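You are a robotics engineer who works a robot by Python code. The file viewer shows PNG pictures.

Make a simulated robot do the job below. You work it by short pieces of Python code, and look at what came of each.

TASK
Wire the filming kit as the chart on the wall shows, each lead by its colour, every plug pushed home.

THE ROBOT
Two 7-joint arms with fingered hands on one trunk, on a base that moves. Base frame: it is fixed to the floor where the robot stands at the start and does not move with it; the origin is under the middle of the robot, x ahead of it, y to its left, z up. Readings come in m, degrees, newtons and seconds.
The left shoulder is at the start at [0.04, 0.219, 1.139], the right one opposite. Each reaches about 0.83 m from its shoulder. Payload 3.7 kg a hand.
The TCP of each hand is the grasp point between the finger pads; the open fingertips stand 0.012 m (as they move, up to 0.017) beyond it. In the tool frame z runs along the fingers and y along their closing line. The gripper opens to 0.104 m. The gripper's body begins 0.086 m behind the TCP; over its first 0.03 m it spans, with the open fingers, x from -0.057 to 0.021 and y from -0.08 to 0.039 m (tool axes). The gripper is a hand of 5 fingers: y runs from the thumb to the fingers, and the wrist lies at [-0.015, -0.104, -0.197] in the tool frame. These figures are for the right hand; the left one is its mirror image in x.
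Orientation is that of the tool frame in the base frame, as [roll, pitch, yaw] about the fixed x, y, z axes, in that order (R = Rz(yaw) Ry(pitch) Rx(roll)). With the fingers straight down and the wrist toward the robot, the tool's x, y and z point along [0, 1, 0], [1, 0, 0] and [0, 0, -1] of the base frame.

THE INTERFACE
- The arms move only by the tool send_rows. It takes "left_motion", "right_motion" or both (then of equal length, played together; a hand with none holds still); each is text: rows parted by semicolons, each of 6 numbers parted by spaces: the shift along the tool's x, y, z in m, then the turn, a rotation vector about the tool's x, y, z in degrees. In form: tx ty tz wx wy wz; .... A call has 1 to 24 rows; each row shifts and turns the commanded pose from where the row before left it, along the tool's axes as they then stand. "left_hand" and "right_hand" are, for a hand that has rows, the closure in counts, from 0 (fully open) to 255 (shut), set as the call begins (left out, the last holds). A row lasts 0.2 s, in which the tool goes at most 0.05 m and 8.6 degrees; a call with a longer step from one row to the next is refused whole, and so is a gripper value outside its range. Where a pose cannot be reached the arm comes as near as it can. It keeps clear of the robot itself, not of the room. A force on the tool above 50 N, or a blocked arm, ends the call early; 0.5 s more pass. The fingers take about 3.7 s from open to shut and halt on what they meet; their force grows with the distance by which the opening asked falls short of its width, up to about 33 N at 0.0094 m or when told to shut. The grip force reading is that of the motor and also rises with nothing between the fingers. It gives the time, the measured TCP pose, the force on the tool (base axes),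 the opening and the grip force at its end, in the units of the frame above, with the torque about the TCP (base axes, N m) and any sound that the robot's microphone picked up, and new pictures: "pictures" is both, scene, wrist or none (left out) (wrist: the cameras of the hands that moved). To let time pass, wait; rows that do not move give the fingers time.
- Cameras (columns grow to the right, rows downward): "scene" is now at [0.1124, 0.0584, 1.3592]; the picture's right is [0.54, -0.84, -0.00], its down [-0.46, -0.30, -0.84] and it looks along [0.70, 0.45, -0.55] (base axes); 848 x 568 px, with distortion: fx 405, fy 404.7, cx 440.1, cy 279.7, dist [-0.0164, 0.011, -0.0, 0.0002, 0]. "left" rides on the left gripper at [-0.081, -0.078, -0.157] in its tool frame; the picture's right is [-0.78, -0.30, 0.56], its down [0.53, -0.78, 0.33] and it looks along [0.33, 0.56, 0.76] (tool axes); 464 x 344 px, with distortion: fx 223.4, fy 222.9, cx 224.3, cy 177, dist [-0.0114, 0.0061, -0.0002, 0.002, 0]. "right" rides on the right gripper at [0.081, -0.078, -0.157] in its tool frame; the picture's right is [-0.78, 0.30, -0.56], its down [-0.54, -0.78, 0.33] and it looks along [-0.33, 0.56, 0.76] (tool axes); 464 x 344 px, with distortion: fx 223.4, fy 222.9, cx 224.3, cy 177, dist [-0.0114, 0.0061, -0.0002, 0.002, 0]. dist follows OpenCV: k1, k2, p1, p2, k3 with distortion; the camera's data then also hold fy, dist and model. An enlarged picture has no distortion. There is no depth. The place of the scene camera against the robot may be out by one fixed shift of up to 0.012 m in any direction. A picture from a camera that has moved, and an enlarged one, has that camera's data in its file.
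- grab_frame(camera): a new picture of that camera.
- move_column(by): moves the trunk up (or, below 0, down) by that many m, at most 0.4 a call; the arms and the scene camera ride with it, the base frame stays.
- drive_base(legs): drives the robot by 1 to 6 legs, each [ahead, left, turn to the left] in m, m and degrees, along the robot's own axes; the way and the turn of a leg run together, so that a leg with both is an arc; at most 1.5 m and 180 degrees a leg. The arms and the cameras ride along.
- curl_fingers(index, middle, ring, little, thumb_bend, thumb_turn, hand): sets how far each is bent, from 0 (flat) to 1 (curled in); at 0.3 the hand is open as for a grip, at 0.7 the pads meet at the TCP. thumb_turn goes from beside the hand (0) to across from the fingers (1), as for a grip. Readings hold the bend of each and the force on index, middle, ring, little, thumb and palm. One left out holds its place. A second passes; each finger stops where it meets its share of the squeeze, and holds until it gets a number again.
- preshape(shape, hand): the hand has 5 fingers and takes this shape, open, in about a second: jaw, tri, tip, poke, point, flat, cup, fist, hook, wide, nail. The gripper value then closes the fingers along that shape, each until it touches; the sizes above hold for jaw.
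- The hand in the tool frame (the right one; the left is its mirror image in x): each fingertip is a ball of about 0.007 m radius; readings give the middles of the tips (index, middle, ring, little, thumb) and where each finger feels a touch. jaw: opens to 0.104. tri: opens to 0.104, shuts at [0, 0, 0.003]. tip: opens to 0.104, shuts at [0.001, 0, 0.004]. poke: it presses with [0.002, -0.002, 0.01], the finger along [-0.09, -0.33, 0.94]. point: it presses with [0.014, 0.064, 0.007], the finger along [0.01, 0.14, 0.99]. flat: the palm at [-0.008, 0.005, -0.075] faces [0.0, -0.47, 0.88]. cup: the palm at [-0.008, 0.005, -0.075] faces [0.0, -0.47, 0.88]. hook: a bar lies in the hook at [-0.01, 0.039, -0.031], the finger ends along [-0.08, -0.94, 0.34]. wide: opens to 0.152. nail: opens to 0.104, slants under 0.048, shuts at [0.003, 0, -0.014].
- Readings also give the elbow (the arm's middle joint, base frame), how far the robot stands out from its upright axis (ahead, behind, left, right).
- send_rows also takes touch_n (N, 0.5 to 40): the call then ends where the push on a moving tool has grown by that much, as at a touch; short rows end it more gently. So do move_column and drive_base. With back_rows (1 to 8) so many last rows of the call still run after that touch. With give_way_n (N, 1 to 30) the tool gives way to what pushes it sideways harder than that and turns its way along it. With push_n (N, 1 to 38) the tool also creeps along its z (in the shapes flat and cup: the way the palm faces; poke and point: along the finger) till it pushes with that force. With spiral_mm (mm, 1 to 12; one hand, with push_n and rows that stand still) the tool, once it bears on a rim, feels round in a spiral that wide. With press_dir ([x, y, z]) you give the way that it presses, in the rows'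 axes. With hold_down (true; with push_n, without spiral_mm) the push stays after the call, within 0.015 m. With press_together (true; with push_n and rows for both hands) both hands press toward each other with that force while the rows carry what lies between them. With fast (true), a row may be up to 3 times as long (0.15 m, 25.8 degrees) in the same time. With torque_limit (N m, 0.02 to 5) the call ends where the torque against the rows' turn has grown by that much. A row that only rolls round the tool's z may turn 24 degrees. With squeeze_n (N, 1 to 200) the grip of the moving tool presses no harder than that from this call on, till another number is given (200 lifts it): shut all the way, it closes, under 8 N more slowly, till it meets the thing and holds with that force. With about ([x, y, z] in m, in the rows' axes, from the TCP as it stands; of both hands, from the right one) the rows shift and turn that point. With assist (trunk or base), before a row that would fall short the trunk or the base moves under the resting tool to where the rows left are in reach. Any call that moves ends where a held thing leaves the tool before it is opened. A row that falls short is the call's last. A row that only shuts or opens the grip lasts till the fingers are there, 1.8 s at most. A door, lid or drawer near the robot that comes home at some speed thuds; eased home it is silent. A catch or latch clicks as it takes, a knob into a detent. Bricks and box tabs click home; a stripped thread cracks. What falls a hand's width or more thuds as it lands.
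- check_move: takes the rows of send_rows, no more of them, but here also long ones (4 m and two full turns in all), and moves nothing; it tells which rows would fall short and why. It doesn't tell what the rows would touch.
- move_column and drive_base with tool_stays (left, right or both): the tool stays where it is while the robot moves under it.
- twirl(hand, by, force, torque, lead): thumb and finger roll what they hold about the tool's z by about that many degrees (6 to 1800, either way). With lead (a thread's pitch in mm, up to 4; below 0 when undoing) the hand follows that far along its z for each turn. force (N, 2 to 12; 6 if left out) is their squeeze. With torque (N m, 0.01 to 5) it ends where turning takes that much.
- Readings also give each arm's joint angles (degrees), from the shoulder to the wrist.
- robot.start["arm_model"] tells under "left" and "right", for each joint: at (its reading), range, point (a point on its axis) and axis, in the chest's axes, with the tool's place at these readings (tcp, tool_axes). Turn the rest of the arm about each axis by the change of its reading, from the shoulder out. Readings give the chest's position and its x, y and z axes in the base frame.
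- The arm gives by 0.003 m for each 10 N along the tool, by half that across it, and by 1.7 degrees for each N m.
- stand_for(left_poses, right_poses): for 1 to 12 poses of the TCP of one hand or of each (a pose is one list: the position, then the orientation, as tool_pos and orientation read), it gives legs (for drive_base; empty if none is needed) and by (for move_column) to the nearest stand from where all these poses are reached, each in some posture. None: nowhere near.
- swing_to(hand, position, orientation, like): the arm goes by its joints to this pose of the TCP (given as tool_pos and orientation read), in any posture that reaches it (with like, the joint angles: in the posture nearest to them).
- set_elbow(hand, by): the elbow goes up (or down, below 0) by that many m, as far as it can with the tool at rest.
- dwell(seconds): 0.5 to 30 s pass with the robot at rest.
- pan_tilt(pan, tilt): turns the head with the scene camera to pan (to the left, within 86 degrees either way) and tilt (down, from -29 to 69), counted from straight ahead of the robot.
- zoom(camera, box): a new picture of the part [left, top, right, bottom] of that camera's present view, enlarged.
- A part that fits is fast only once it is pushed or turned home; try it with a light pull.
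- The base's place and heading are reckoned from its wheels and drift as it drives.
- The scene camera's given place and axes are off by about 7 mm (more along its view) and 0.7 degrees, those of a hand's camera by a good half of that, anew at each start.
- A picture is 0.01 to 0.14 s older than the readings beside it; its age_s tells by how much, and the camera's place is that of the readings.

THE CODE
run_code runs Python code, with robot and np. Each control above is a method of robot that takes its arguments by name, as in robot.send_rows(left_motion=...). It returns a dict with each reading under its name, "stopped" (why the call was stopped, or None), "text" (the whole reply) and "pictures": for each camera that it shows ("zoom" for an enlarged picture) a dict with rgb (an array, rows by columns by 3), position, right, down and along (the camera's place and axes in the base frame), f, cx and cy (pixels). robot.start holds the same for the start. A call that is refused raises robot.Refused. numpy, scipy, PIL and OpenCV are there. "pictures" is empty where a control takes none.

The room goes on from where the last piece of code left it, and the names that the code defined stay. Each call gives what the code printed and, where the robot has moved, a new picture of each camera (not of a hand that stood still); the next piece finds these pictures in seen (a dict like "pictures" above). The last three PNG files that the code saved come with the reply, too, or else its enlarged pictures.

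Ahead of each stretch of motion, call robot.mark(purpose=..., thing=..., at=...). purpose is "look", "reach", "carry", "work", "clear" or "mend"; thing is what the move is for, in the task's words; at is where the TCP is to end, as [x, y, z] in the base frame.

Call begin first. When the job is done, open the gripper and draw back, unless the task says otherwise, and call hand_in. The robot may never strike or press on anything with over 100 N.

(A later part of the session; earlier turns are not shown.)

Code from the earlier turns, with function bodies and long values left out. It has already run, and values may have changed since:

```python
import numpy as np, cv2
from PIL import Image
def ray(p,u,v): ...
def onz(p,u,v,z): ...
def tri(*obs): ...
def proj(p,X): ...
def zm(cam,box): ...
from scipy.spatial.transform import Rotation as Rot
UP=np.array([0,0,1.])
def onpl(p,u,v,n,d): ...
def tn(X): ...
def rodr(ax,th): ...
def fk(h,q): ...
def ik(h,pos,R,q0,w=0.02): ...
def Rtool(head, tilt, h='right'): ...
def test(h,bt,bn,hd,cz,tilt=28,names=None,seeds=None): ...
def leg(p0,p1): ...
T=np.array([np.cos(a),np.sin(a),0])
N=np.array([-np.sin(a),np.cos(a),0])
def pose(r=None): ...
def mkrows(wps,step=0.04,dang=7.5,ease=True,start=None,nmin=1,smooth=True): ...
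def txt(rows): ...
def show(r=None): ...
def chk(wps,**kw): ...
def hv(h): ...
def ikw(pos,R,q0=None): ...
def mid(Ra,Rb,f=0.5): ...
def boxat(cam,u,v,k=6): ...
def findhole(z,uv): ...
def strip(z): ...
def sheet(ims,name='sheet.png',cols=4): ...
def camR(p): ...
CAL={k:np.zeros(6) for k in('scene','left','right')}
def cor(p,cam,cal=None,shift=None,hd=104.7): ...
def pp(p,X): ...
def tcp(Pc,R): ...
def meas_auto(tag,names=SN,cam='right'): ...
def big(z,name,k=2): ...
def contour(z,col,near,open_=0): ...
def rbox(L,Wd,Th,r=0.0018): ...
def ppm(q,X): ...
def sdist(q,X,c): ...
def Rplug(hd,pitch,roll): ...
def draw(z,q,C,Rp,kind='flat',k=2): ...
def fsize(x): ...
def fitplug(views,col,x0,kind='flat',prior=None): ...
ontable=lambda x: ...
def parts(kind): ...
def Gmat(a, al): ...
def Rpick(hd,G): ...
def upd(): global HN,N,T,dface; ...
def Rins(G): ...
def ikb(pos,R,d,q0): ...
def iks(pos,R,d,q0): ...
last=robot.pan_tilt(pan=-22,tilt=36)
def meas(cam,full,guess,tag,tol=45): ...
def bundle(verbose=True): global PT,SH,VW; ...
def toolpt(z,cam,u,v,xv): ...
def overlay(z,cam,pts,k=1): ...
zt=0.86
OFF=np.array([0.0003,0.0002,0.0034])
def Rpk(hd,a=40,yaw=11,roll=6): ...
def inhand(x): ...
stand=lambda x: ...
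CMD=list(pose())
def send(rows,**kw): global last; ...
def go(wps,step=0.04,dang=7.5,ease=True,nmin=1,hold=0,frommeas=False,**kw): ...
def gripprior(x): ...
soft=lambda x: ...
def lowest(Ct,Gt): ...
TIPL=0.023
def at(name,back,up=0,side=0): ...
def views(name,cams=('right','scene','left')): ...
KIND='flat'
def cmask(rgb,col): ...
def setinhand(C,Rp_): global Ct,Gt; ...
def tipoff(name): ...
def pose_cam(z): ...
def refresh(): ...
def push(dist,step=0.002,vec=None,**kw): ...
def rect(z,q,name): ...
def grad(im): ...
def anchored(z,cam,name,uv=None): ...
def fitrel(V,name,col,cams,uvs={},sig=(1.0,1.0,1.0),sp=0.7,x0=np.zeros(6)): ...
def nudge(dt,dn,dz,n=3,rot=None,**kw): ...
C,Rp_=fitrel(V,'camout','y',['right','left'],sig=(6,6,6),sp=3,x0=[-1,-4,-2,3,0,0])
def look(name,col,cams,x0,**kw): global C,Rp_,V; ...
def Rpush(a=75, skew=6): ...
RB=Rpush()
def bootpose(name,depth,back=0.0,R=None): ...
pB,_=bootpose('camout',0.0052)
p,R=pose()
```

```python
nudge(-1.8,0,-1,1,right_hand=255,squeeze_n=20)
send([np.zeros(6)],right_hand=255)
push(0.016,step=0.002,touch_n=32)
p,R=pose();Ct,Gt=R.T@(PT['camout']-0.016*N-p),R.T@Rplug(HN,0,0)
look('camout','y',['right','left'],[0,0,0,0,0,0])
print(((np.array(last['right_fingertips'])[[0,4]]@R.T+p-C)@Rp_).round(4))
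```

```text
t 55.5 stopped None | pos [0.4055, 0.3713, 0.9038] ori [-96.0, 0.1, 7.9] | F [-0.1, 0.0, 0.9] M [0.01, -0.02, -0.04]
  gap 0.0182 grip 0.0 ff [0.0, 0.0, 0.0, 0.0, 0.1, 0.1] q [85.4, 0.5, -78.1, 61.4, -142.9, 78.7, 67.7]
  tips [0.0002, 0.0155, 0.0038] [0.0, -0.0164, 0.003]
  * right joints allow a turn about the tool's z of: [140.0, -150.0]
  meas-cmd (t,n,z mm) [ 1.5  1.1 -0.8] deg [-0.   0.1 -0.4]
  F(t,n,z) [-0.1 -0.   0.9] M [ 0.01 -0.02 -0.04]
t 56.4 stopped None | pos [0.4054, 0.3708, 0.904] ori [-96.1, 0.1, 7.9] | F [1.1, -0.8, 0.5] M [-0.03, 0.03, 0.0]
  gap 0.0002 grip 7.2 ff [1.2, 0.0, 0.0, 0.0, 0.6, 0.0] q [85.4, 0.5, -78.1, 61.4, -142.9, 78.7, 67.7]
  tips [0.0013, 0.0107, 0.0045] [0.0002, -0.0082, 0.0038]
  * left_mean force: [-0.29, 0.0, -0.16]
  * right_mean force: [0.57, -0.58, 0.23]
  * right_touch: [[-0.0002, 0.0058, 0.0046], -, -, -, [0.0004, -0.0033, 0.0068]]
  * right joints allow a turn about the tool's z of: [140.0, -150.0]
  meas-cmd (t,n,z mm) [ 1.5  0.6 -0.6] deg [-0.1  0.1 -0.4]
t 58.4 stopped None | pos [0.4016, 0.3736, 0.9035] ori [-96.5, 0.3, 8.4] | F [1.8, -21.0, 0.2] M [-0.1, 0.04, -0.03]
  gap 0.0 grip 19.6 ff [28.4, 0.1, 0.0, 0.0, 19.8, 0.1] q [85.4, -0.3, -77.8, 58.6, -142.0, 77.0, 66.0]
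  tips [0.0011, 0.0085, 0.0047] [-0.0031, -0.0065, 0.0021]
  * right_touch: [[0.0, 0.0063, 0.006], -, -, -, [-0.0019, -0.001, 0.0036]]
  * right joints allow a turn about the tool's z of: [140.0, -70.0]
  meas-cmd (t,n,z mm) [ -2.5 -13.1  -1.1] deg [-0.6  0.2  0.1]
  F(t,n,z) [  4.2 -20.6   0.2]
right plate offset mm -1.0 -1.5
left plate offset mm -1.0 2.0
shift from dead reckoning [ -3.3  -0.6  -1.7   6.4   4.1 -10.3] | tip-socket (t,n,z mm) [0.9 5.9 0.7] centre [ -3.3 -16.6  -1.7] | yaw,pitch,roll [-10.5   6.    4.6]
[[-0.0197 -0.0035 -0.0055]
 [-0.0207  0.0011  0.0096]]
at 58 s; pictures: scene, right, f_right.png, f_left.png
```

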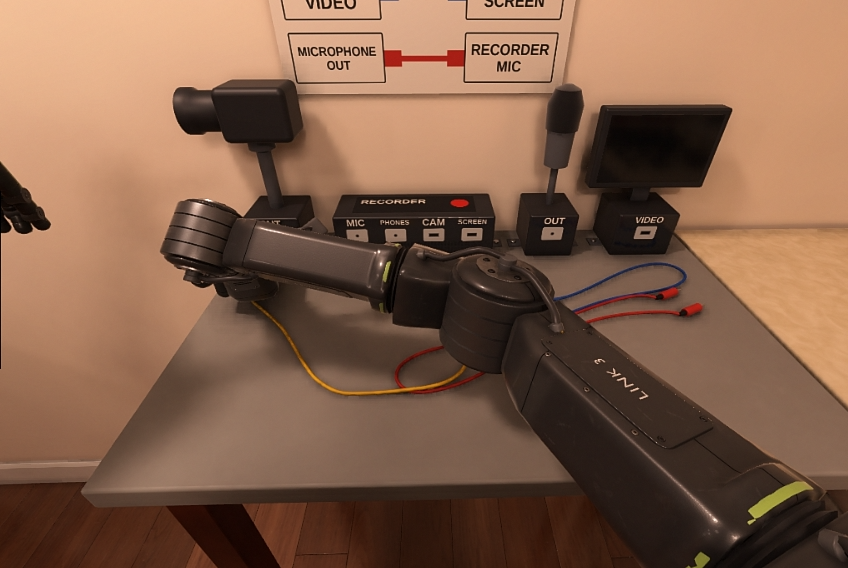

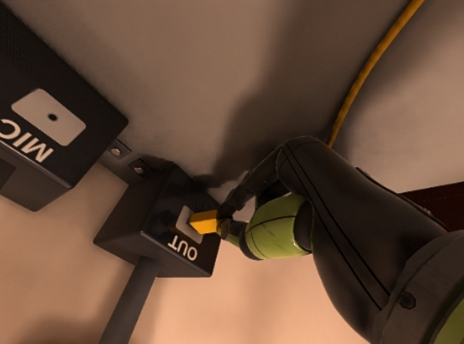

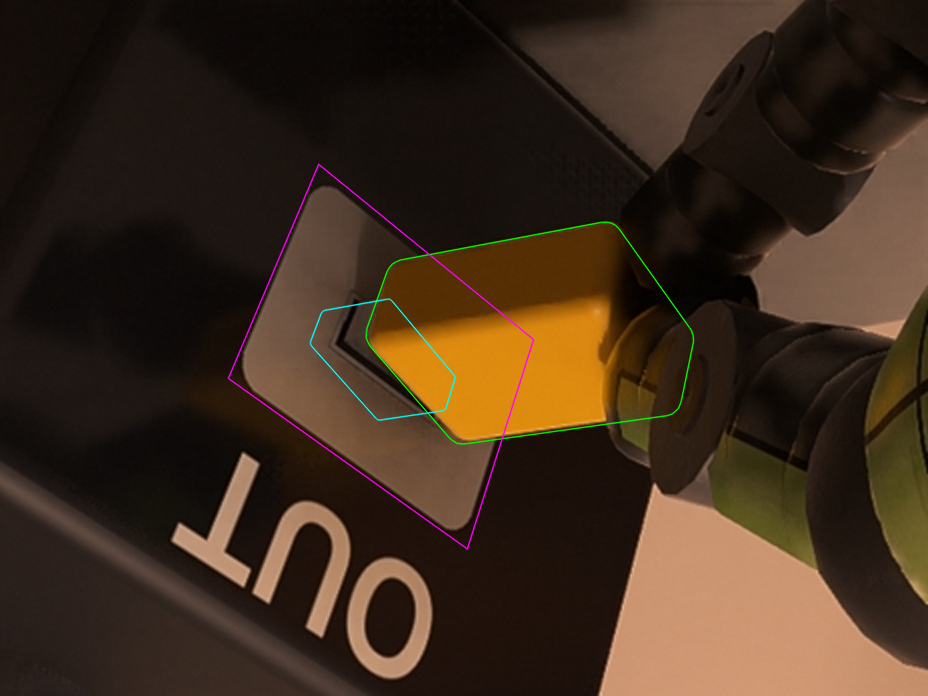

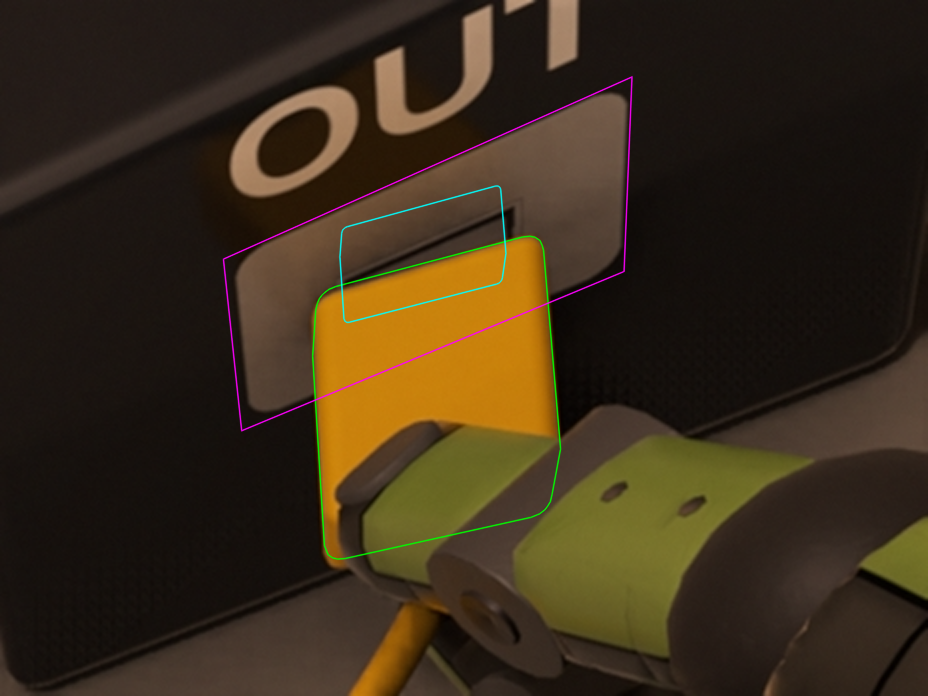

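```python
nudge(8.5,2,3.5,5,rot=(0,-3,0))
def look2(name,col,cams,depth=0.007):
    global Ct,Gt
    p,R=pose();Ct,Gt=R.T@(PT[name]-(TIPL-depth)*N-p),R.T@Rplug(HN,0,0)
    look(name,col,cams,[0,0,0,0,0,0])
    print(((np.array(last['right_fingertips'])[[0,4]]@R.T+p-C)@Rp_).round(4).tolist())
look2('camout','y',['right','left'])
```

```text
t 59.8 stopped None | pos [0.4112, 0.3763, 0.9066] ori [-97.4, -2.4, 8.4] | F [-1.1, -20.5, -1.4] M [-0.22, 0.06, 0.06]
  gap 0.0 grip 20.2 ff [31.2, 0.0, 0.1, 0.0, 15.3, 0.0] q [86.3, 0.1, -78.2, 58.6, -140.9, 78.9, 63.7]
  tips [0.0011, 0.0085, 0.0047] [-0.0028, -0.0052, 0.002]
  * right_touch: [[-0.0005, 0.0078, 0.0075], -, -, -, [-0.004, -0.0004, 0.0036]]
  * right joints allow a turn about the tool's z of: [150.0, -150.0]
  * heard: snap
  meas-cmd (t,n,z mm) [ -1.7 -11.2  -1.7] deg [-0.7  0.3  0.1]
  F(t,n,z) [  1.3 -20.5  -1.4] M [-0.23  0.03  0.06]
right plate offset mm 0.625 0.5
left plate offset mm 0.5 1.0
shift from dead reckoning [-0.1  2.6 -0.4  3.1  1.8 -0. ] | tip-socket (t,n,z mm) [-0.   9.6  0.8] centre [ -0.1 -13.4  -0.4] | yaw,pitch,roll [-0.1  3.1  1.8]
[[-0.019, -0.0061, -0.0047], [-0.0203, -0.0016, 0.009]]
at 60 s; pictures: scene, right, f_right.png, f_left.png
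```

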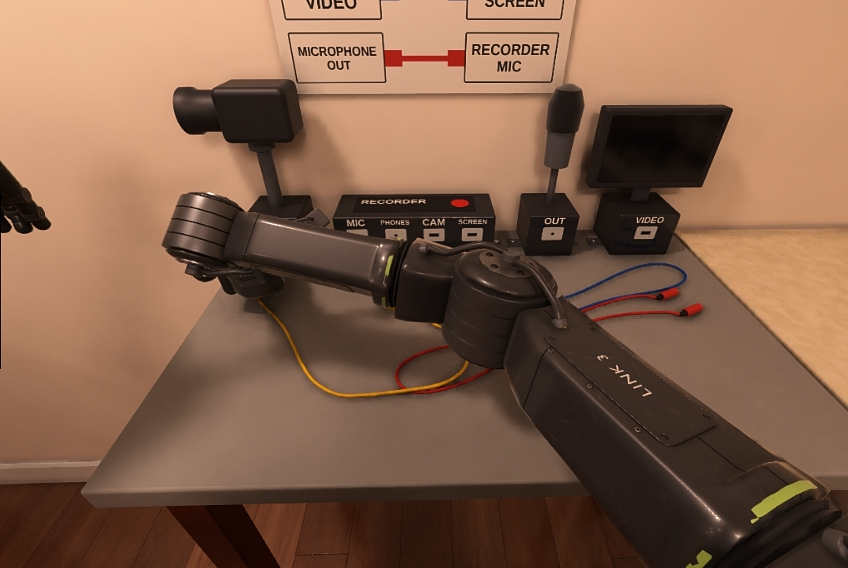

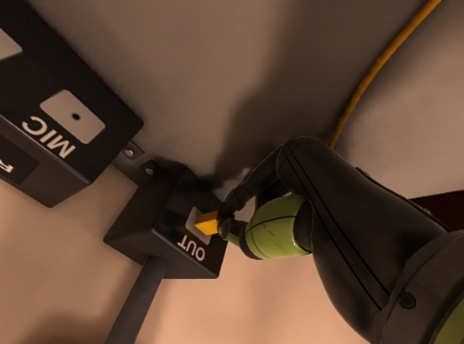

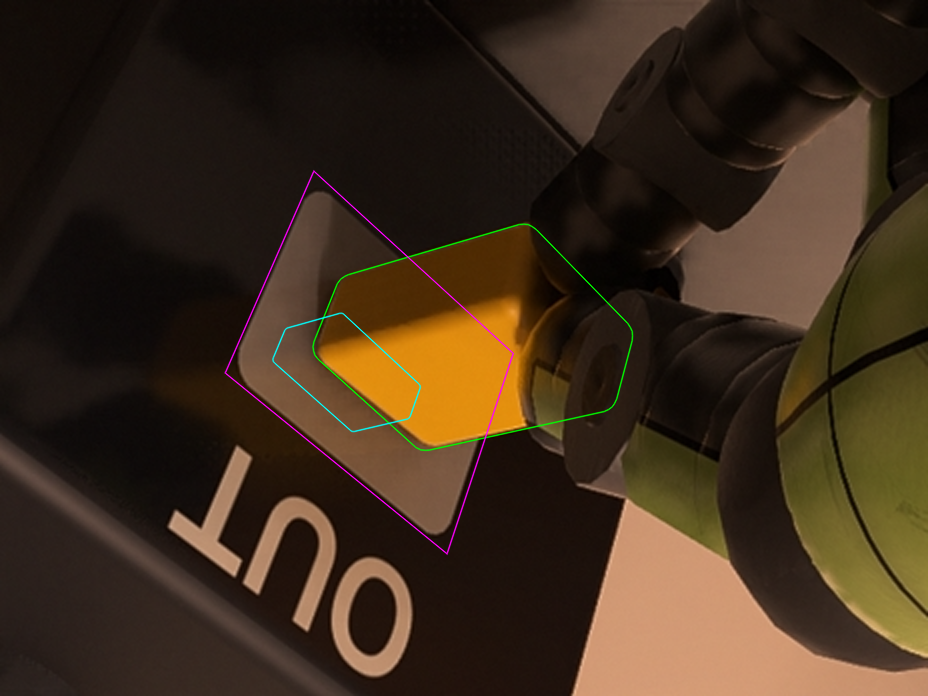

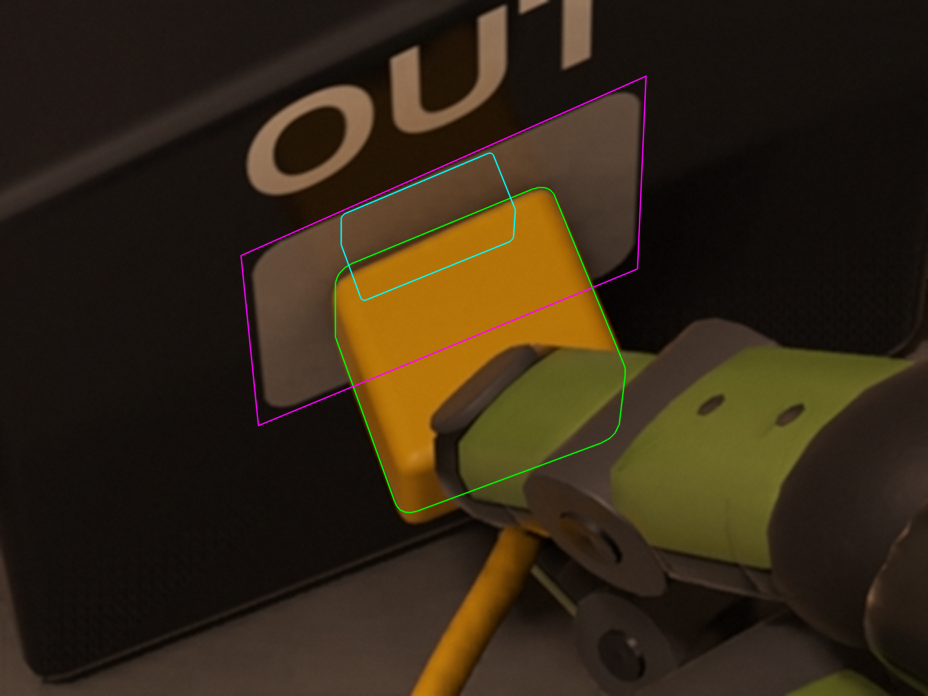

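```python
robot.mark(purpose='work',thing='yellow plug in CAMERA OUT (light pull to check)',at=[float(v) for v in pose()[0]-0.003*N])
nudge(-4,-16,-0.5,5)
look2('camout','y',['right','left'],0.009)
full=robot.grab_frame(camera='scene')['pictures']['scene'];Image.fromarray(full['rgb']).save('s.png')
```

```text
t 61.3 stopped None | pos [0.4117, 0.3729, 0.9066] ori [-96.9, -2.7, 7.7] | F [3.5, -0.9, -0.2] M [-0.05, 0.01, 0.0]
  gap 0.0 grip 20.3 ff [0.0, 0.1, 0.0, 0.0, 0.1, 0.1] q [86.4, -0.1, -78.6, 59.9, -142.0, 80.4, 65.5]
  tips [0.0023, 0.0049, 0.0039] [0.0012, -0.002, 0.0015]
  * right joints allow a turn about the tool's z of: [140.0, -150.0]
  meas-cmd (t,n,z mm) [ 3.2  1.4 -1. ] deg [-0.2  0.2 -0.6]
  F(t,n,z) [ 3.6 -0.5 -0.2] M [-0.05  0.    0.  ]
right plate offset mm 0.125 1.75
left plate offset mm 0.375 -0.25
shift from dead reckoning [-1.1  0.1  0.3  1.6  0.4 -3.3] | tip-socket (t,n,z mm) [0.3 9.1 0.9] centre [ -1.1 -13.9   0.3] | yaw,pitch,roll [-3.3  1.6  0.5]
[[-0.0211, -0.0102, -0.0022], [-0.0228, -0.0093, 0.0049]]
at 61 s; pictures: scene, right, f_right.png, f_left.png, s.png
```

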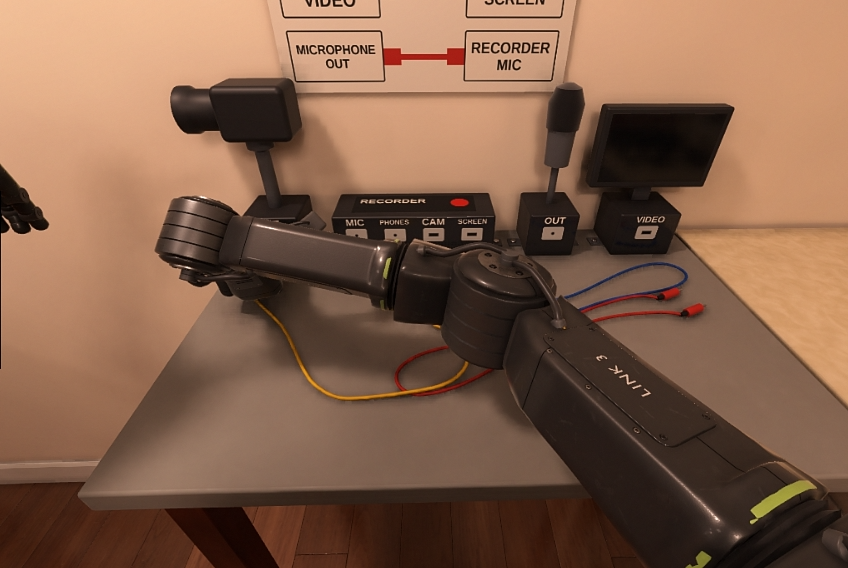

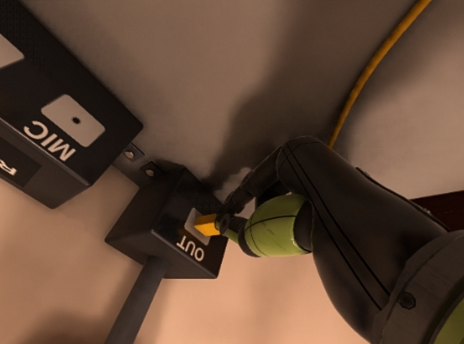

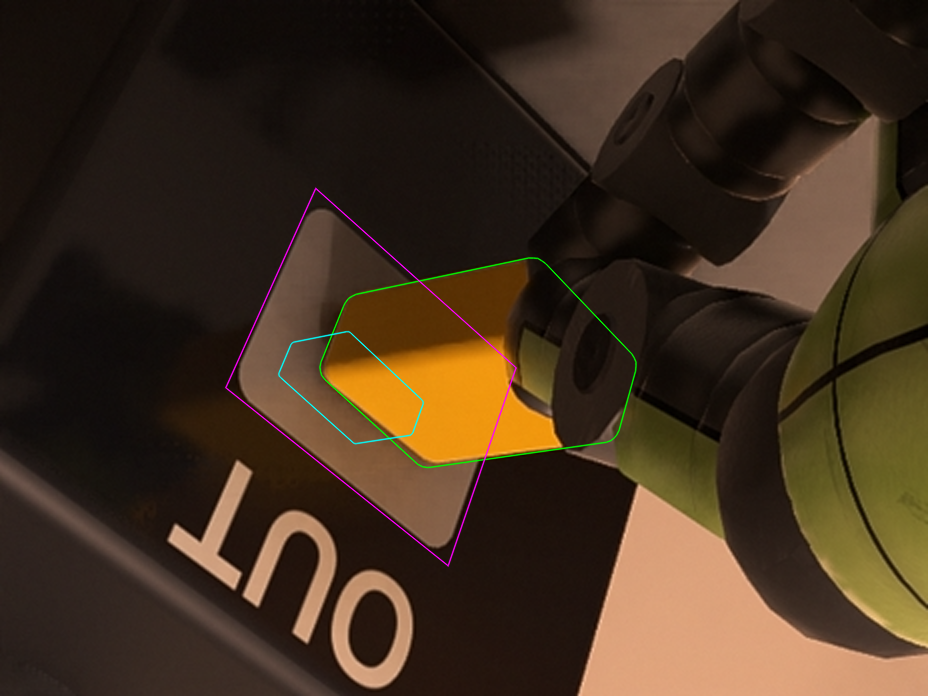

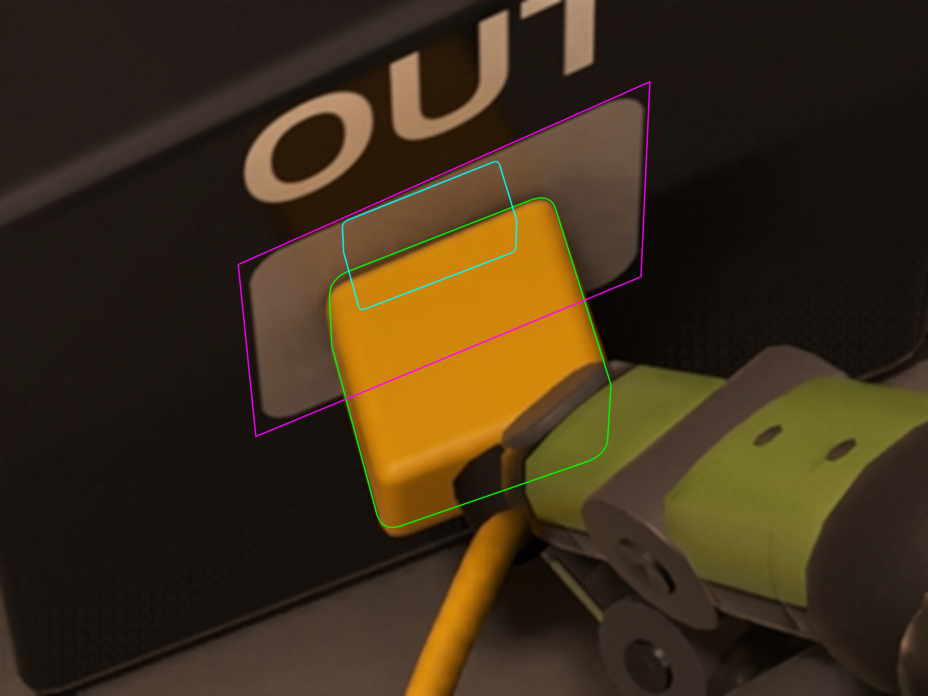

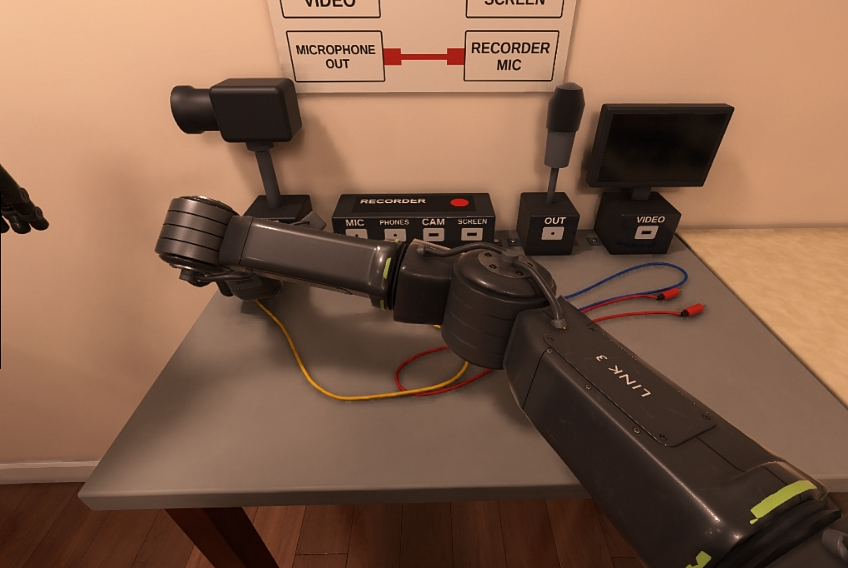

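```python
Y1=onz(cor(full,'scene'),394,301-2,0.871);print(Y1)
Y1=np.array([0.5965,0.256,0.874]);hd=149
Rp=Rpk(hd,50,16,5);pH=tcp(Y1-0.005*hv(hd)+UP*0.014,Rp)
p,R=CMD
robot.mark(purpose='clear',thing='yellow plug in CAMERA OUT',at=[float(v) for v in p+0.03*T-0.015*N+UP*0.02])
wp=[(p+0.025*T-0.008*N+UP*0.003,R),(p+0.055*T-0.03*N+UP*0.04,mid(R,Rp,0.1)),(pH+UP*0.045-0.03*T+0.01*N,mid(R,Rp,0.88)),(pH+UP*0.02,Rp),(pH,Rp)]
c=chk(wp,step=0.035,dang=8)
if 'every row' in c['text']:
    rows=mkrows(wp,0.035,8,start=tuple(CMD))
    send(rows[:2],right_hand=178,squeeze_n=28)
    robot.mark(purpose='reach',thing='yellow lead, second plug',at=[float(v) for v in pH-UP*0.014])
    send(rows[2:])
    C1=zm('right',boxat('right',222,218))
    x=fitplug([('right',C1)],'y',[0.5965,0.256,0.87,hd,0,-90],prior=stand);Ct,Gt=inhand(x)
```

```text
[0.5956 0.2668 0.871 ]
17 rows: every row is in reach
right fingertips at the last pose, as now bent (base frame): [[0.601, 0.258, 0.89], [0.631, 0.211, 0.921], [0.642, 0.199, 0.914], [0.648, 0.19, 0.907], [0.598, 0.252, 0.89]]
t 62.5 stopped None | pos [0.4461, 0.3491, 0.9274] ori [-96.9, -7.4, 10.8] | F [-1.0, 0.2, 0.0] M [-0.04, 0.02, 0.01]
  gap 0.0315 grip 0.0 ff [0.0, 0.1, 0.0, 0.0, 0.0, 0.0] q [87.8, 8.2, -78.9, 75.4, -140.1, 87.7, 64.0]
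  tips [-0.0004, 0.0236, 0.004] [-0.0007, -0.0227, 0.0032]
  * right joints allow a turn about the tool's z of: [150.0, -140.0]
  meas-cmd (t,n,z mm) [ 1.2  0.1 -0.4] deg [ 0.1 -0.1 -0.3]
t 66.0 stopped None | pos [0.6052, 0.249, 0.8903] ori [172.5, -49.8, 138.4] | F [0.2, 0.4, 0.0] M [-0.01, 0.02, -0.04]
  gap 0.0317 grip 0.0 ff [0.1, 0.1, 0.1, 0.0, 0.1, 0.0] q [105.4, 40.8, -110.9, 126.3, -147.6, 92.5, -11.8]
  tips [-0.0004, 0.0236, 0.004] [-0.0007, -0.0227, 0.0032]
  * right joints allow a turn about the tool's z of: [230.0, -20.0]
  meas-cmd (t,n,z mm) [ 3.  -1.8  0.4] deg [-0.1  0.1 -0.3]
fit [  0.5963   0.2589   0.8704 155.9332  -0.0044 -89.5728] cost 331.7 n 199
tips in plug frame (idx,thumb) [[-0.0189, -0.0192, -0.0174], [-0.0014, -0.0152, 0.0253]]
plug centre in tool [-0.0067 -0.0015  0.0229] axis [ 0.6154 -0.3938  0.6828] normal [-0.1887 -0.9147 -0.3574]
at 66 s; pictures: scene, right, fit0.png
```

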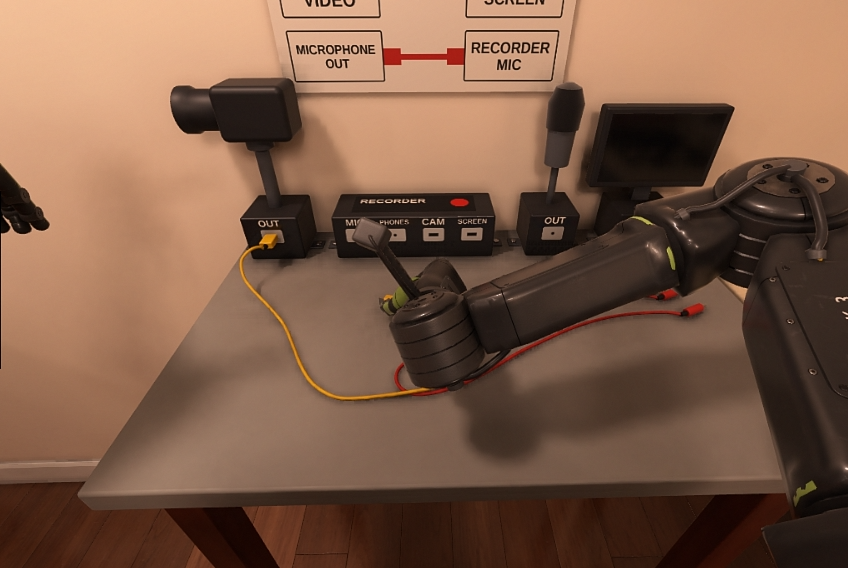

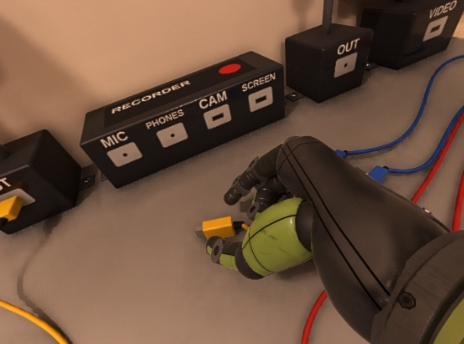

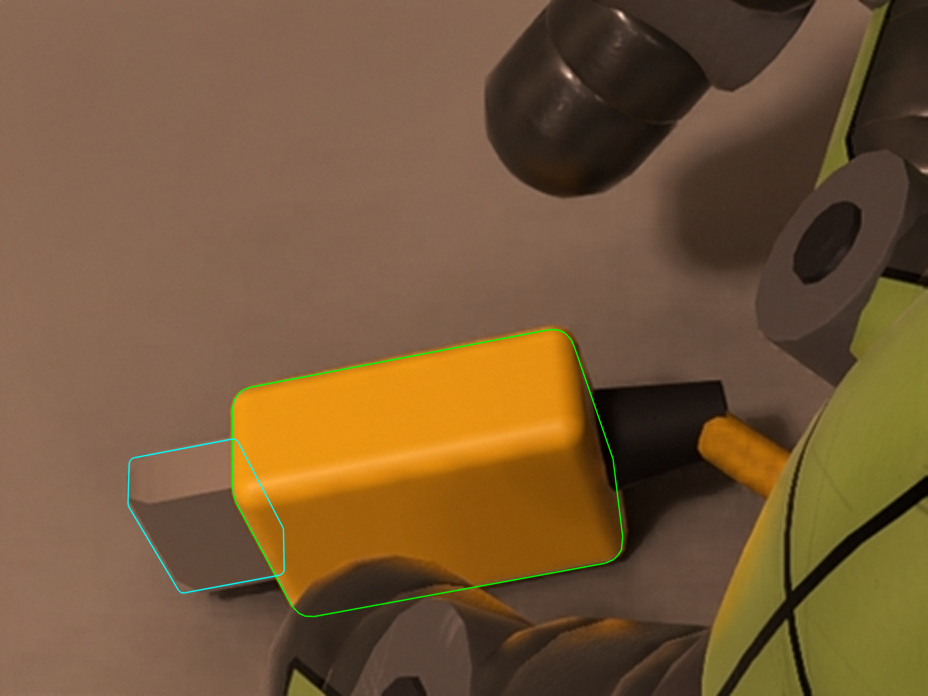

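```python
DIM=np.array([0.028,0.020,0.011]);MP=np.array([0.0807,-0.0782,-0.1567])
ims=meas_auto('r10',['mic','phones','cam','screen','micout','video']);bundle(False);print(PT['cam'],CAL['right'])
def handfit(col,x0,prior):
    global C1,Ct,Gt
    refresh();C1=zm('right',boxat('right',222,218));x=fitplug([('right',C1)],col,x0,kind=KIND,prior=prior);Ct,Gt=inhand(x);return x
def grasp(x,col,a=50,yaw=16,roll=5,back=0.0045,h=0.0137):
    Rp=Rpk(x[3],a,yaw,roll);Cg=np.r_[x[:2],zt+h]+0.0012*hv(x[3]+90)-back*hv(x[3])
    go([(tcp(Cg,Rp),Rp)],step=0.008,dang=6,frommeas=True,right_hand=186)
    x=handfit(col,x,stand);p,R=pose();e=Rplug(x[3],0,0).T@(p+R@OFF-np.r_[x[:2],zt+h]-0.0012*hv(x[3]+90)+back*hv(x[3]));print('grasp error',e)
    return x,e
x=handfit('y',x,stand)
x,e=grasp(x,'y')
if abs(e).max()<0.0018 and max(last['right_finger forces'])<1:
    send([np.zeros(6)],right_hand=255,squeeze_n=28)
    x=handfit('y',x-[0,0,0,4,0,0],soft);print('clearance',lowest(Ct,Gt))
```

```text
right r10 mic:8 phones:7 cam:7 screen:6 micout:7 video:8
[0.6681 0.3819 0.9043] [-0.002  -0.0016 -0.0014 -0.0009 -0.0036  0.0006]
fit [  0.5965   0.2587   0.8701 156.4536   0.023  -89.7395] cost 279.9 n 199
tips in plug frame (idx,thumb) [[-0.0181, -0.021, -0.0168], [-0.0001, -0.0172, 0.0257]]
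plug centre in tool [-0.0086 -0.0009  0.0236] axis [ 0.614  -0.4039  0.6782] normal [-0.1983 -0.9106 -0.3627]
t 67.3 stopped None | pos [0.6016, 0.2556, 0.875] ori [172.3, -49.9, 146.3] | F [0.2, -1.0, 0.9] M [0.01, 0.03, 0.04]
  gap 0.0264 grip 0.1 ff [0.0, 0.0, 0.0, 0.0, 0.0, 0.0] q [104.5, 45.0, -114.3, 126.3, -153.9, 82.0, -15.4]
  tips [0.0015, 0.0213, 0.0032] [0.0008, -0.0217, 0.0032]
  * right joints allow a turn about the tool's z of: [360.0, -10.0]
  meas-cmd (t,n,z mm) [ 1.4 -0.3  1.3] deg [-0.1  0.3 -0.5]
fit [  0.5968   0.2586   0.8699 156.8254  -0.0091 -90.0603] cost 52.8 n 202
tips in plug frame (idx,thumb) [[-0.0089, -0.0057, -0.0202], [0.0028, -0.0014, 0.021]]
plug centre in tool [ 0.0005 -0.001   0.0078] axis [ 0.6349 -0.2837  0.7187] normal [-0.1186 -0.9549 -0.2722]
grasp error [ 0.0009 -0.0011 -0.001 ]
t 69.0 stopped None | pos [0.6006, 0.2574, 0.8784] ori [172.0, -50.4, 146.6] | F [-0.6, 1.1, 7.4] M [-0.01, 0.05, -0.01]
  gap 0.0041 grip 28.3 ff [30.2, 0.1, 0.1, 0.0, 31.7, 0.0] q [104.7, 44.9, -114.0, 126.2, -154.0, 82.0, -15.3]
  tips [0.0023, 0.0057, 0.003] [-0.0079, -0.0104, 0.0007]
  * left_mean force: [-0.05, 0.08, -0.02]
  * right_mean force: [-0.1, 0.28, 1.65]
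  * right_touch: [[-0.0001, 0.0028, 0.0033], -, -, -, [-0.0058, -0.0073, 0.003]]
  * right joints allow a turn about the tool's z of: [360.0, -10.0]
  meas-cmd (t,n,z mm) [0.2 1.4 4.7] deg [ 0.3  0.6 -0.4]
fit [  0.5963   0.2539   0.8704 173.5517  -2.2068 -90.31  ] cost 130.8 n 195
tips in plug frame (idx,thumb) [[-0.003, -0.0089, -0.0085], [-0.0011, -0.0012, 0.009]]
plug centre in tool [-0.0056 -0.0036  0.0064] axis [ 0.5384 -0.5494  0.6389] normal [-0.2948 -0.8331 -0.4679]
clearance [0.023  0.047  0.0491 0.0644 0.0344 0.0451]
at 69 s; pictures: scene, right, fit0.png
```

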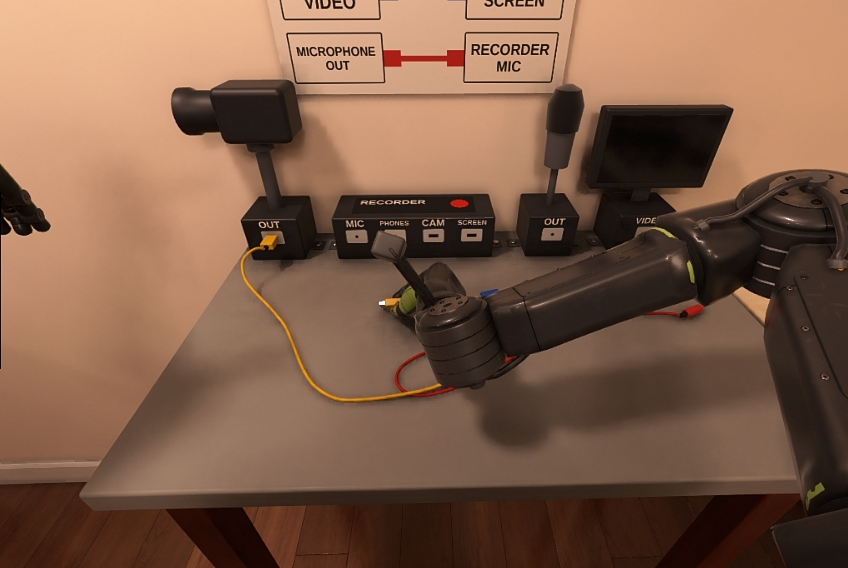

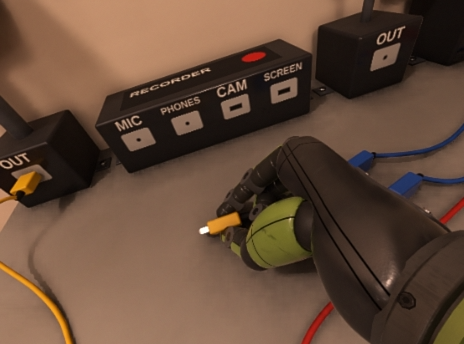

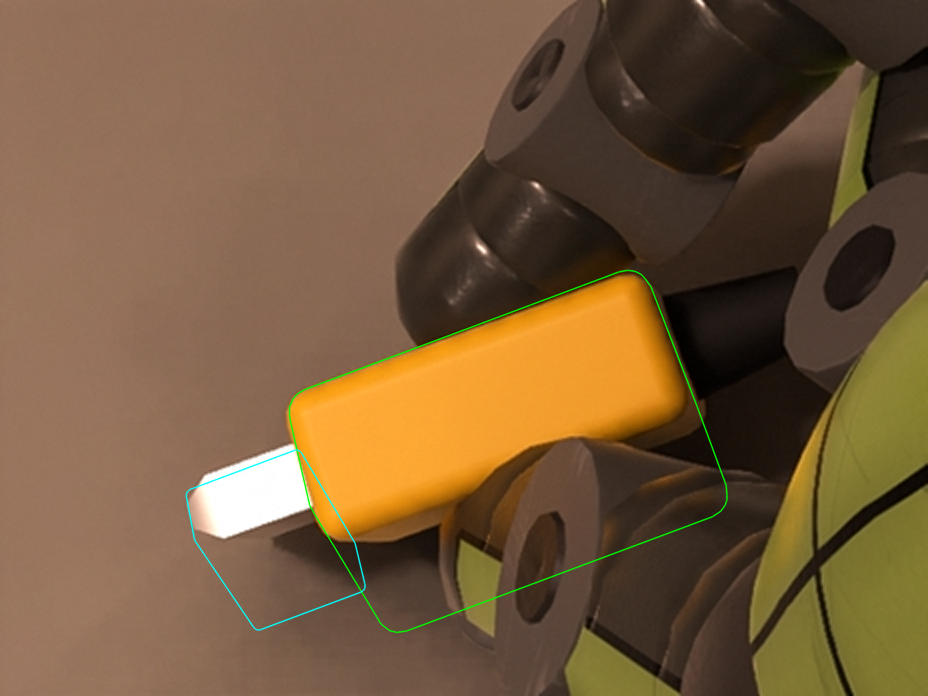

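```python
robot.mark(purpose='carry',thing='yellow lead, second plug to RECORDER CAM',at=[float(v) for v in PT['cam']-0.02*N])
nudge(0,0,10,3,right_hand=255,squeeze_n=12)
loose=lambda x:list(gripprior(x))+[x[4]/2.0,(x[5]+90)/5]
x=handfit('y',[0.597,0.257,0.878,160,0,-95],loose);print('clearance',lowest(Ct,Gt))
```

```text
t 70.2 stopped None | pos [0.6023, 0.2565, 0.8847] ori [172.4, -49.8, 146.3] | F [0.5, 0.0, -0.4] M [-0.01, -0.03, -0.02]
  gap 0.0021 grip 12.5 ff [14.3, 0.0, 0.0, 0.0, 14.3, 0.1] q [105.6, 45.1, -113.4, 126.3, -152.1, 82.0, -16.5]
  tips [0.0007, 0.0075, 0.004] [-0.0081, -0.0119, 0.0013]
  * right_touch: [[-0.0008, 0.0029, 0.0039], -, -, -, [-0.006, -0.0069, 0.0031]]
  * right joints allow a turn about the tool's z of: [360.0, -10.0]
  meas-cmd (t,n,z mm) [2.1 0.6 1. ] deg [-0.2  0.2 -0.4]
  F(t,n,z) [ 0.5  0.1 -0.4] M [-0.01 -0.03 -0.02]
fit [   0.5992    0.2548    0.8767  172.4141   -5.07   -104.0699] cost 156.4 n 208
tips in plug frame (idx,thumb) [[-0.0041, -0.0028, -0.0105], [-0.0, -0.0015, 0.0105]]
plug centre in tool [-0.0042 -0.0029  0.0055] axis [ 0.5102 -0.5347  0.6736] normal [-0.4732 -0.8286 -0.2993]
clearance [0.0152 0.034  0.0413 0.0588 0.0346 0.0254]
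at 70 s; pictures: scene, right, fit0.png
```

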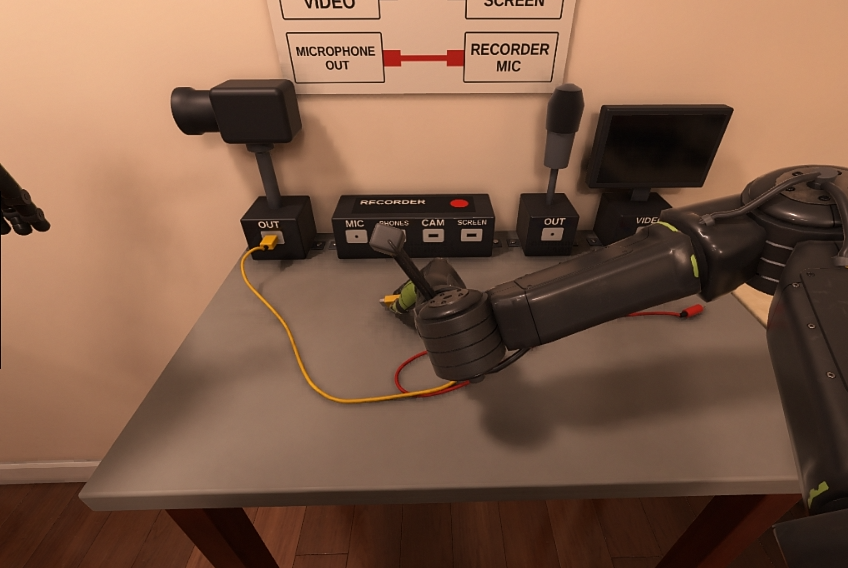

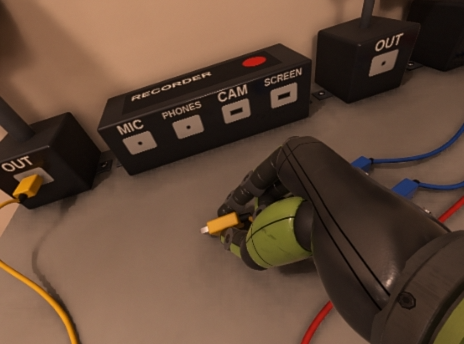

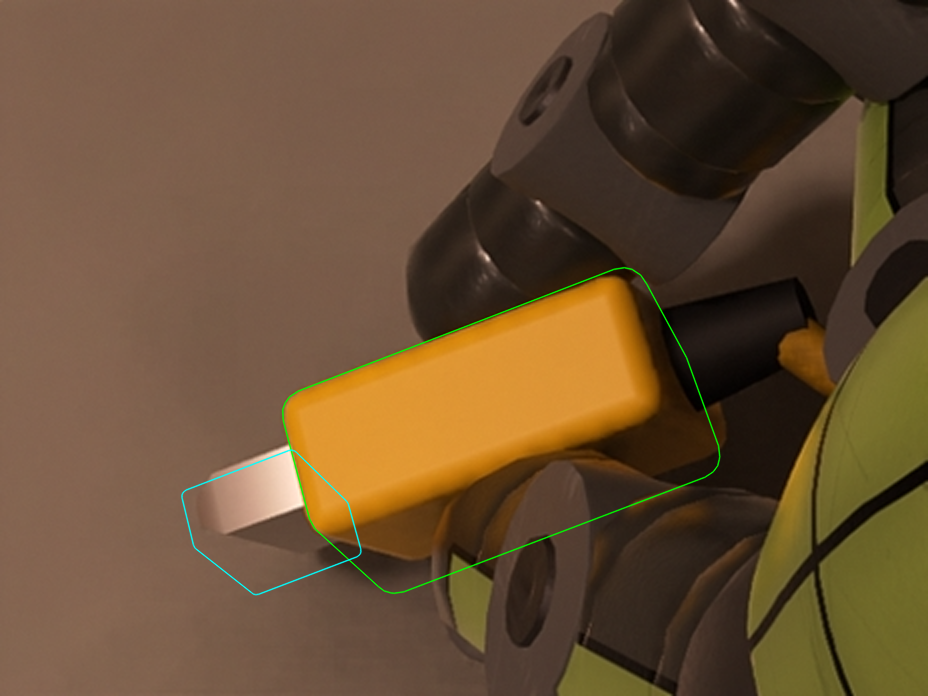

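```python
robot.mark(purpose='mend',thing='yellow lead, second plug (grip anew)',at=[0.6,0.255,0.876])
nudge(0,0,-7,2)
send([np.zeros(6)],right_hand=184)
x=handfit('y',[0.597,0.256,0.87,168,0,-90],stand)
```

```text
t 71.1 stopped None | pos [0.6013, 0.2551, 0.8798] ori [171.9, -50.1, 146.6] | F [1.0, 0.3, 3.2] M [0.04, 0.03, 0.0]
  gap 0.0014 grip 12.1 ff [15.7, 0.0, 0.0, 0.1, 12.9, 0.0] q [104.8, 45.0, -113.7, 126.2, -153.5, 82.1, -15.8]
  tips [0.0069, 0.0047, 0.0035] [-0.0093, -0.0067, 0.0007]
  * right_touch: [[0.0043, 0.0017, 0.0044], -, -, -, [-0.005, -0.005, 0.0008]]
  * right joints allow a turn about the tool's z of: [360.0, -10.0]
  meas-cmd (t,n,z mm) [ 1.3 -0.9  3.1] deg [ 0.2  0.3 -0.5]
  F(t,n,z) [1.  0.4 3.2] M [0.04 0.03 0.  ]
t 72.2 stopped None | pos [0.601, 0.2537, 0.8782] ori [172.3, -50.0, 146.4] | F [-0.4, -1.1, 0.0] M [0.02, 0.02, -0.05]
  gap 0.0304 grip 0.1 ff [0.0, 0.0, 0.1, 0.0, 0.1, 0.0] q [104.6, 45.0, -113.8, 126.2, -153.4, 82.0, -15.8]
  tips [-0.0001, 0.0214, 0.0045] [0.0002, -0.0231, 0.0034]
  * left_mean force: [0.16, 0.1, -0.15]
  * right_mean force: [-0.09, 0.06, 1.09]
  * right joints allow a turn about the tool's z of: [360.0, -10.0]
  meas-cmd (t,n,z mm) [ 1.1 -2.3  1.5] deg [-0.1  0.4 -0.4]
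fit [  0.5972   0.2587   0.87   149.9611  -0.0041 -90.0199] cost 117.2 n 194
tips in plug frame (idx,thumb) [[-0.0055, -0.0065, -0.0219], [0.0013, -0.0036, 0.022]]
plug centre in tool [-0.0024 -0.0016  0.0088] axis [ 0.644  -0.1669  0.7466] normal [-0.0418 -0.9821 -0.1835]
at 72 s; pictures: scene, right, fit0.png
```

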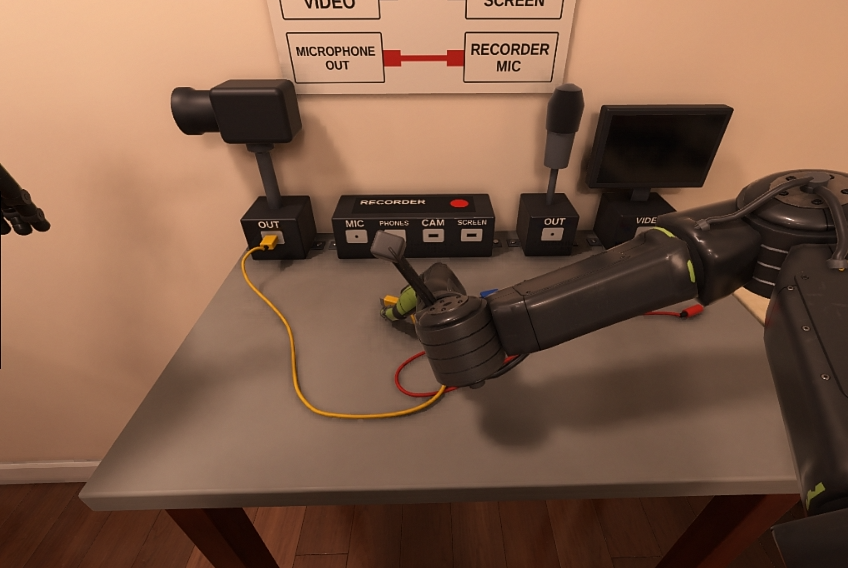

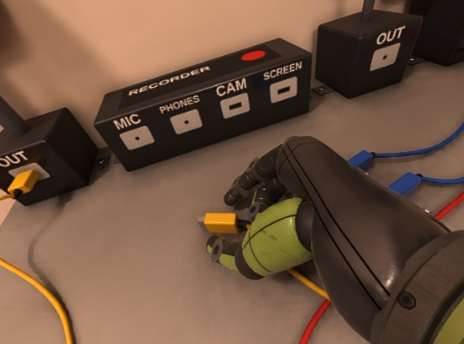

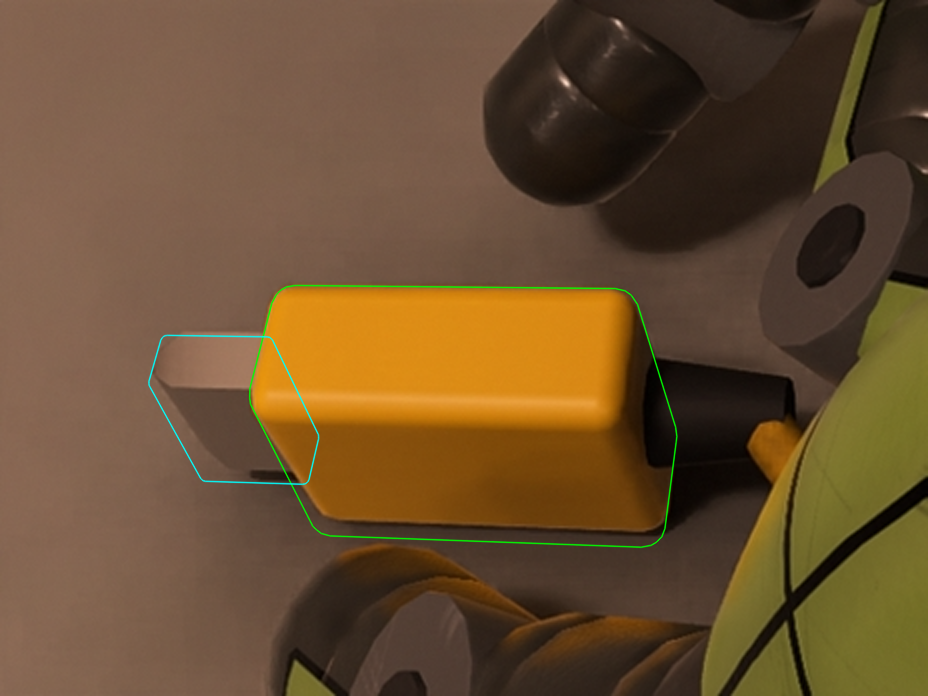

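```python
lean=lambda x:list(ontable(x))+[x[4]/1.0,(x[5]+90)/3]
x=handfit('y',x-[0,0,0,0,0,5],lean)
```

```text
fit [  0.5975   0.2593   0.8697 149.6501  -0.4013 -95.6174] cost 55.3 n 196
tips in plug frame (idx,thumb) [[-0.0055, -0.0046, -0.0218], [0.0011, -0.006, 0.0222]]
plug centre in tool [-0.0026 -0.0009  0.0091] axis [ 0.6389 -0.1622  0.752 ] normal [-0.113  -0.9867 -0.1167]
at 72 s; pictures: fit0.png
```

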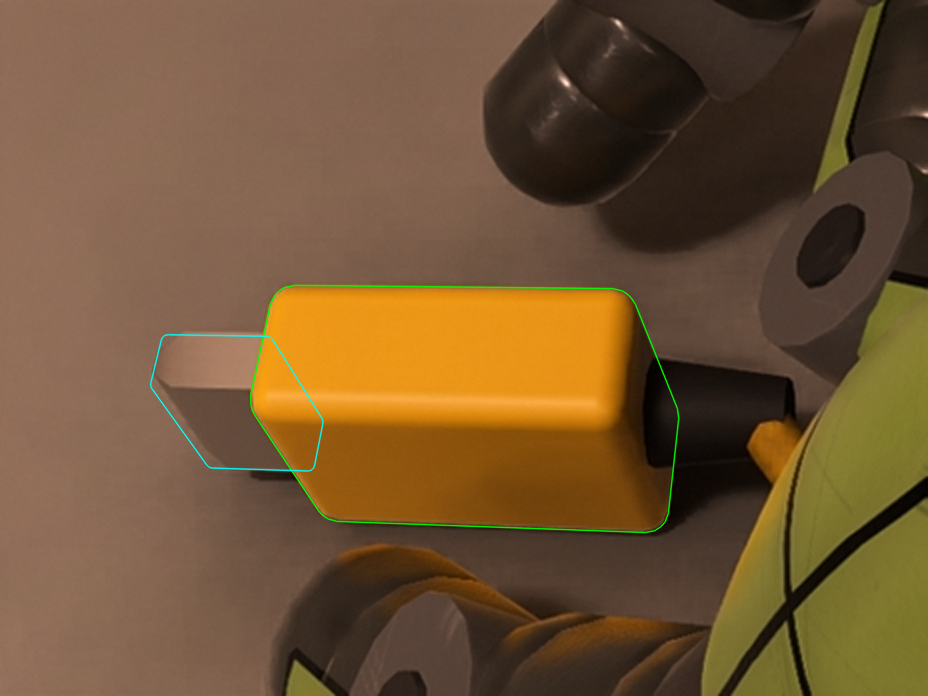

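```python
def grasp(x,col,a=50,yaw=5,roll=6,back=0.004,h=0.0137,prior=None,sq=15):
    Rp=Rpk(x[3],a,yaw,roll);Cg=np.r_[x[:2],zt+h]+0.0012*hv(x[3]+90)-back*hv(x[3])
    go([(tcp(Cg,Rp),Rp)],step=0.008,dang=6,frommeas=True,right_hand=192)
    x=handfit(col,x,prior or lean);p,R=pose();e=Rplug(x[3],0,0).T@(p+R@OFF-np.r_[x[:2],zt+h]-0.0012*hv(x[3]+90)+back*hv(x[3]));print('grasp error',e)
    if abs(e).max()<0.0022 and max(last['right_finger forces'])<1.5:
        send([np.zeros(6)],right_hand=255,squeeze_n=sq);x0=x.copy()
        x=handfit(col,x,lambda x:list(gripprior(x))+[(x[2]-x0[2])/0.0005,(x[4]-x0[4])/1.0,(x[5]-x0[5])/2]);print('clearance',lowest(Ct,Gt))
    return x
x=grasp(x,'y',50,5,9,0.004,0.0138)
```

```text
t 72.9 stopped None | pos [0.6014, 0.2536, 0.8763] ori [166.0, -49.0, 155.5] | F [-0.6, 0.4, 0.4] M [0.01, 0.02, 0.02]
  gap 0.0268 grip 0.1 ff [0.0, 0.1, 0.0, 0.1, 0.1, 0.0] q [104.7, 46.5, -116.0, 127.5, -158.8, 79.7, -18.7]
  tips [0.0004, 0.0187, 0.004] [0.0004, -0.0187, 0.0012]
  * right joints allow a turn about the tool's z of: [360.0, 0.0]
  meas-cmd (t,n,z mm) [ 0.7 -0.6  1.5] deg [-0.1 -0.  -0.4]
fit [  0.5956   0.2544   0.8727 147.8398  -2.6973 -66.0203] cost 243.9 n 245
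tips in plug frame (idx,thumb) [[-0.0045, -0.0122, -0.0175], [-0.0044, 0.0068, 0.0149]]
plug centre in tool [ 0.0018 -0.0029  0.0069] axis [ 0.616  -0.0606  0.7854] normal [ 0.3968 -0.8374 -0.3759]
grasp error [ 0.0002 -0.0038  0.0005]
at 73 s; pictures: scene, right, fit0.png
```

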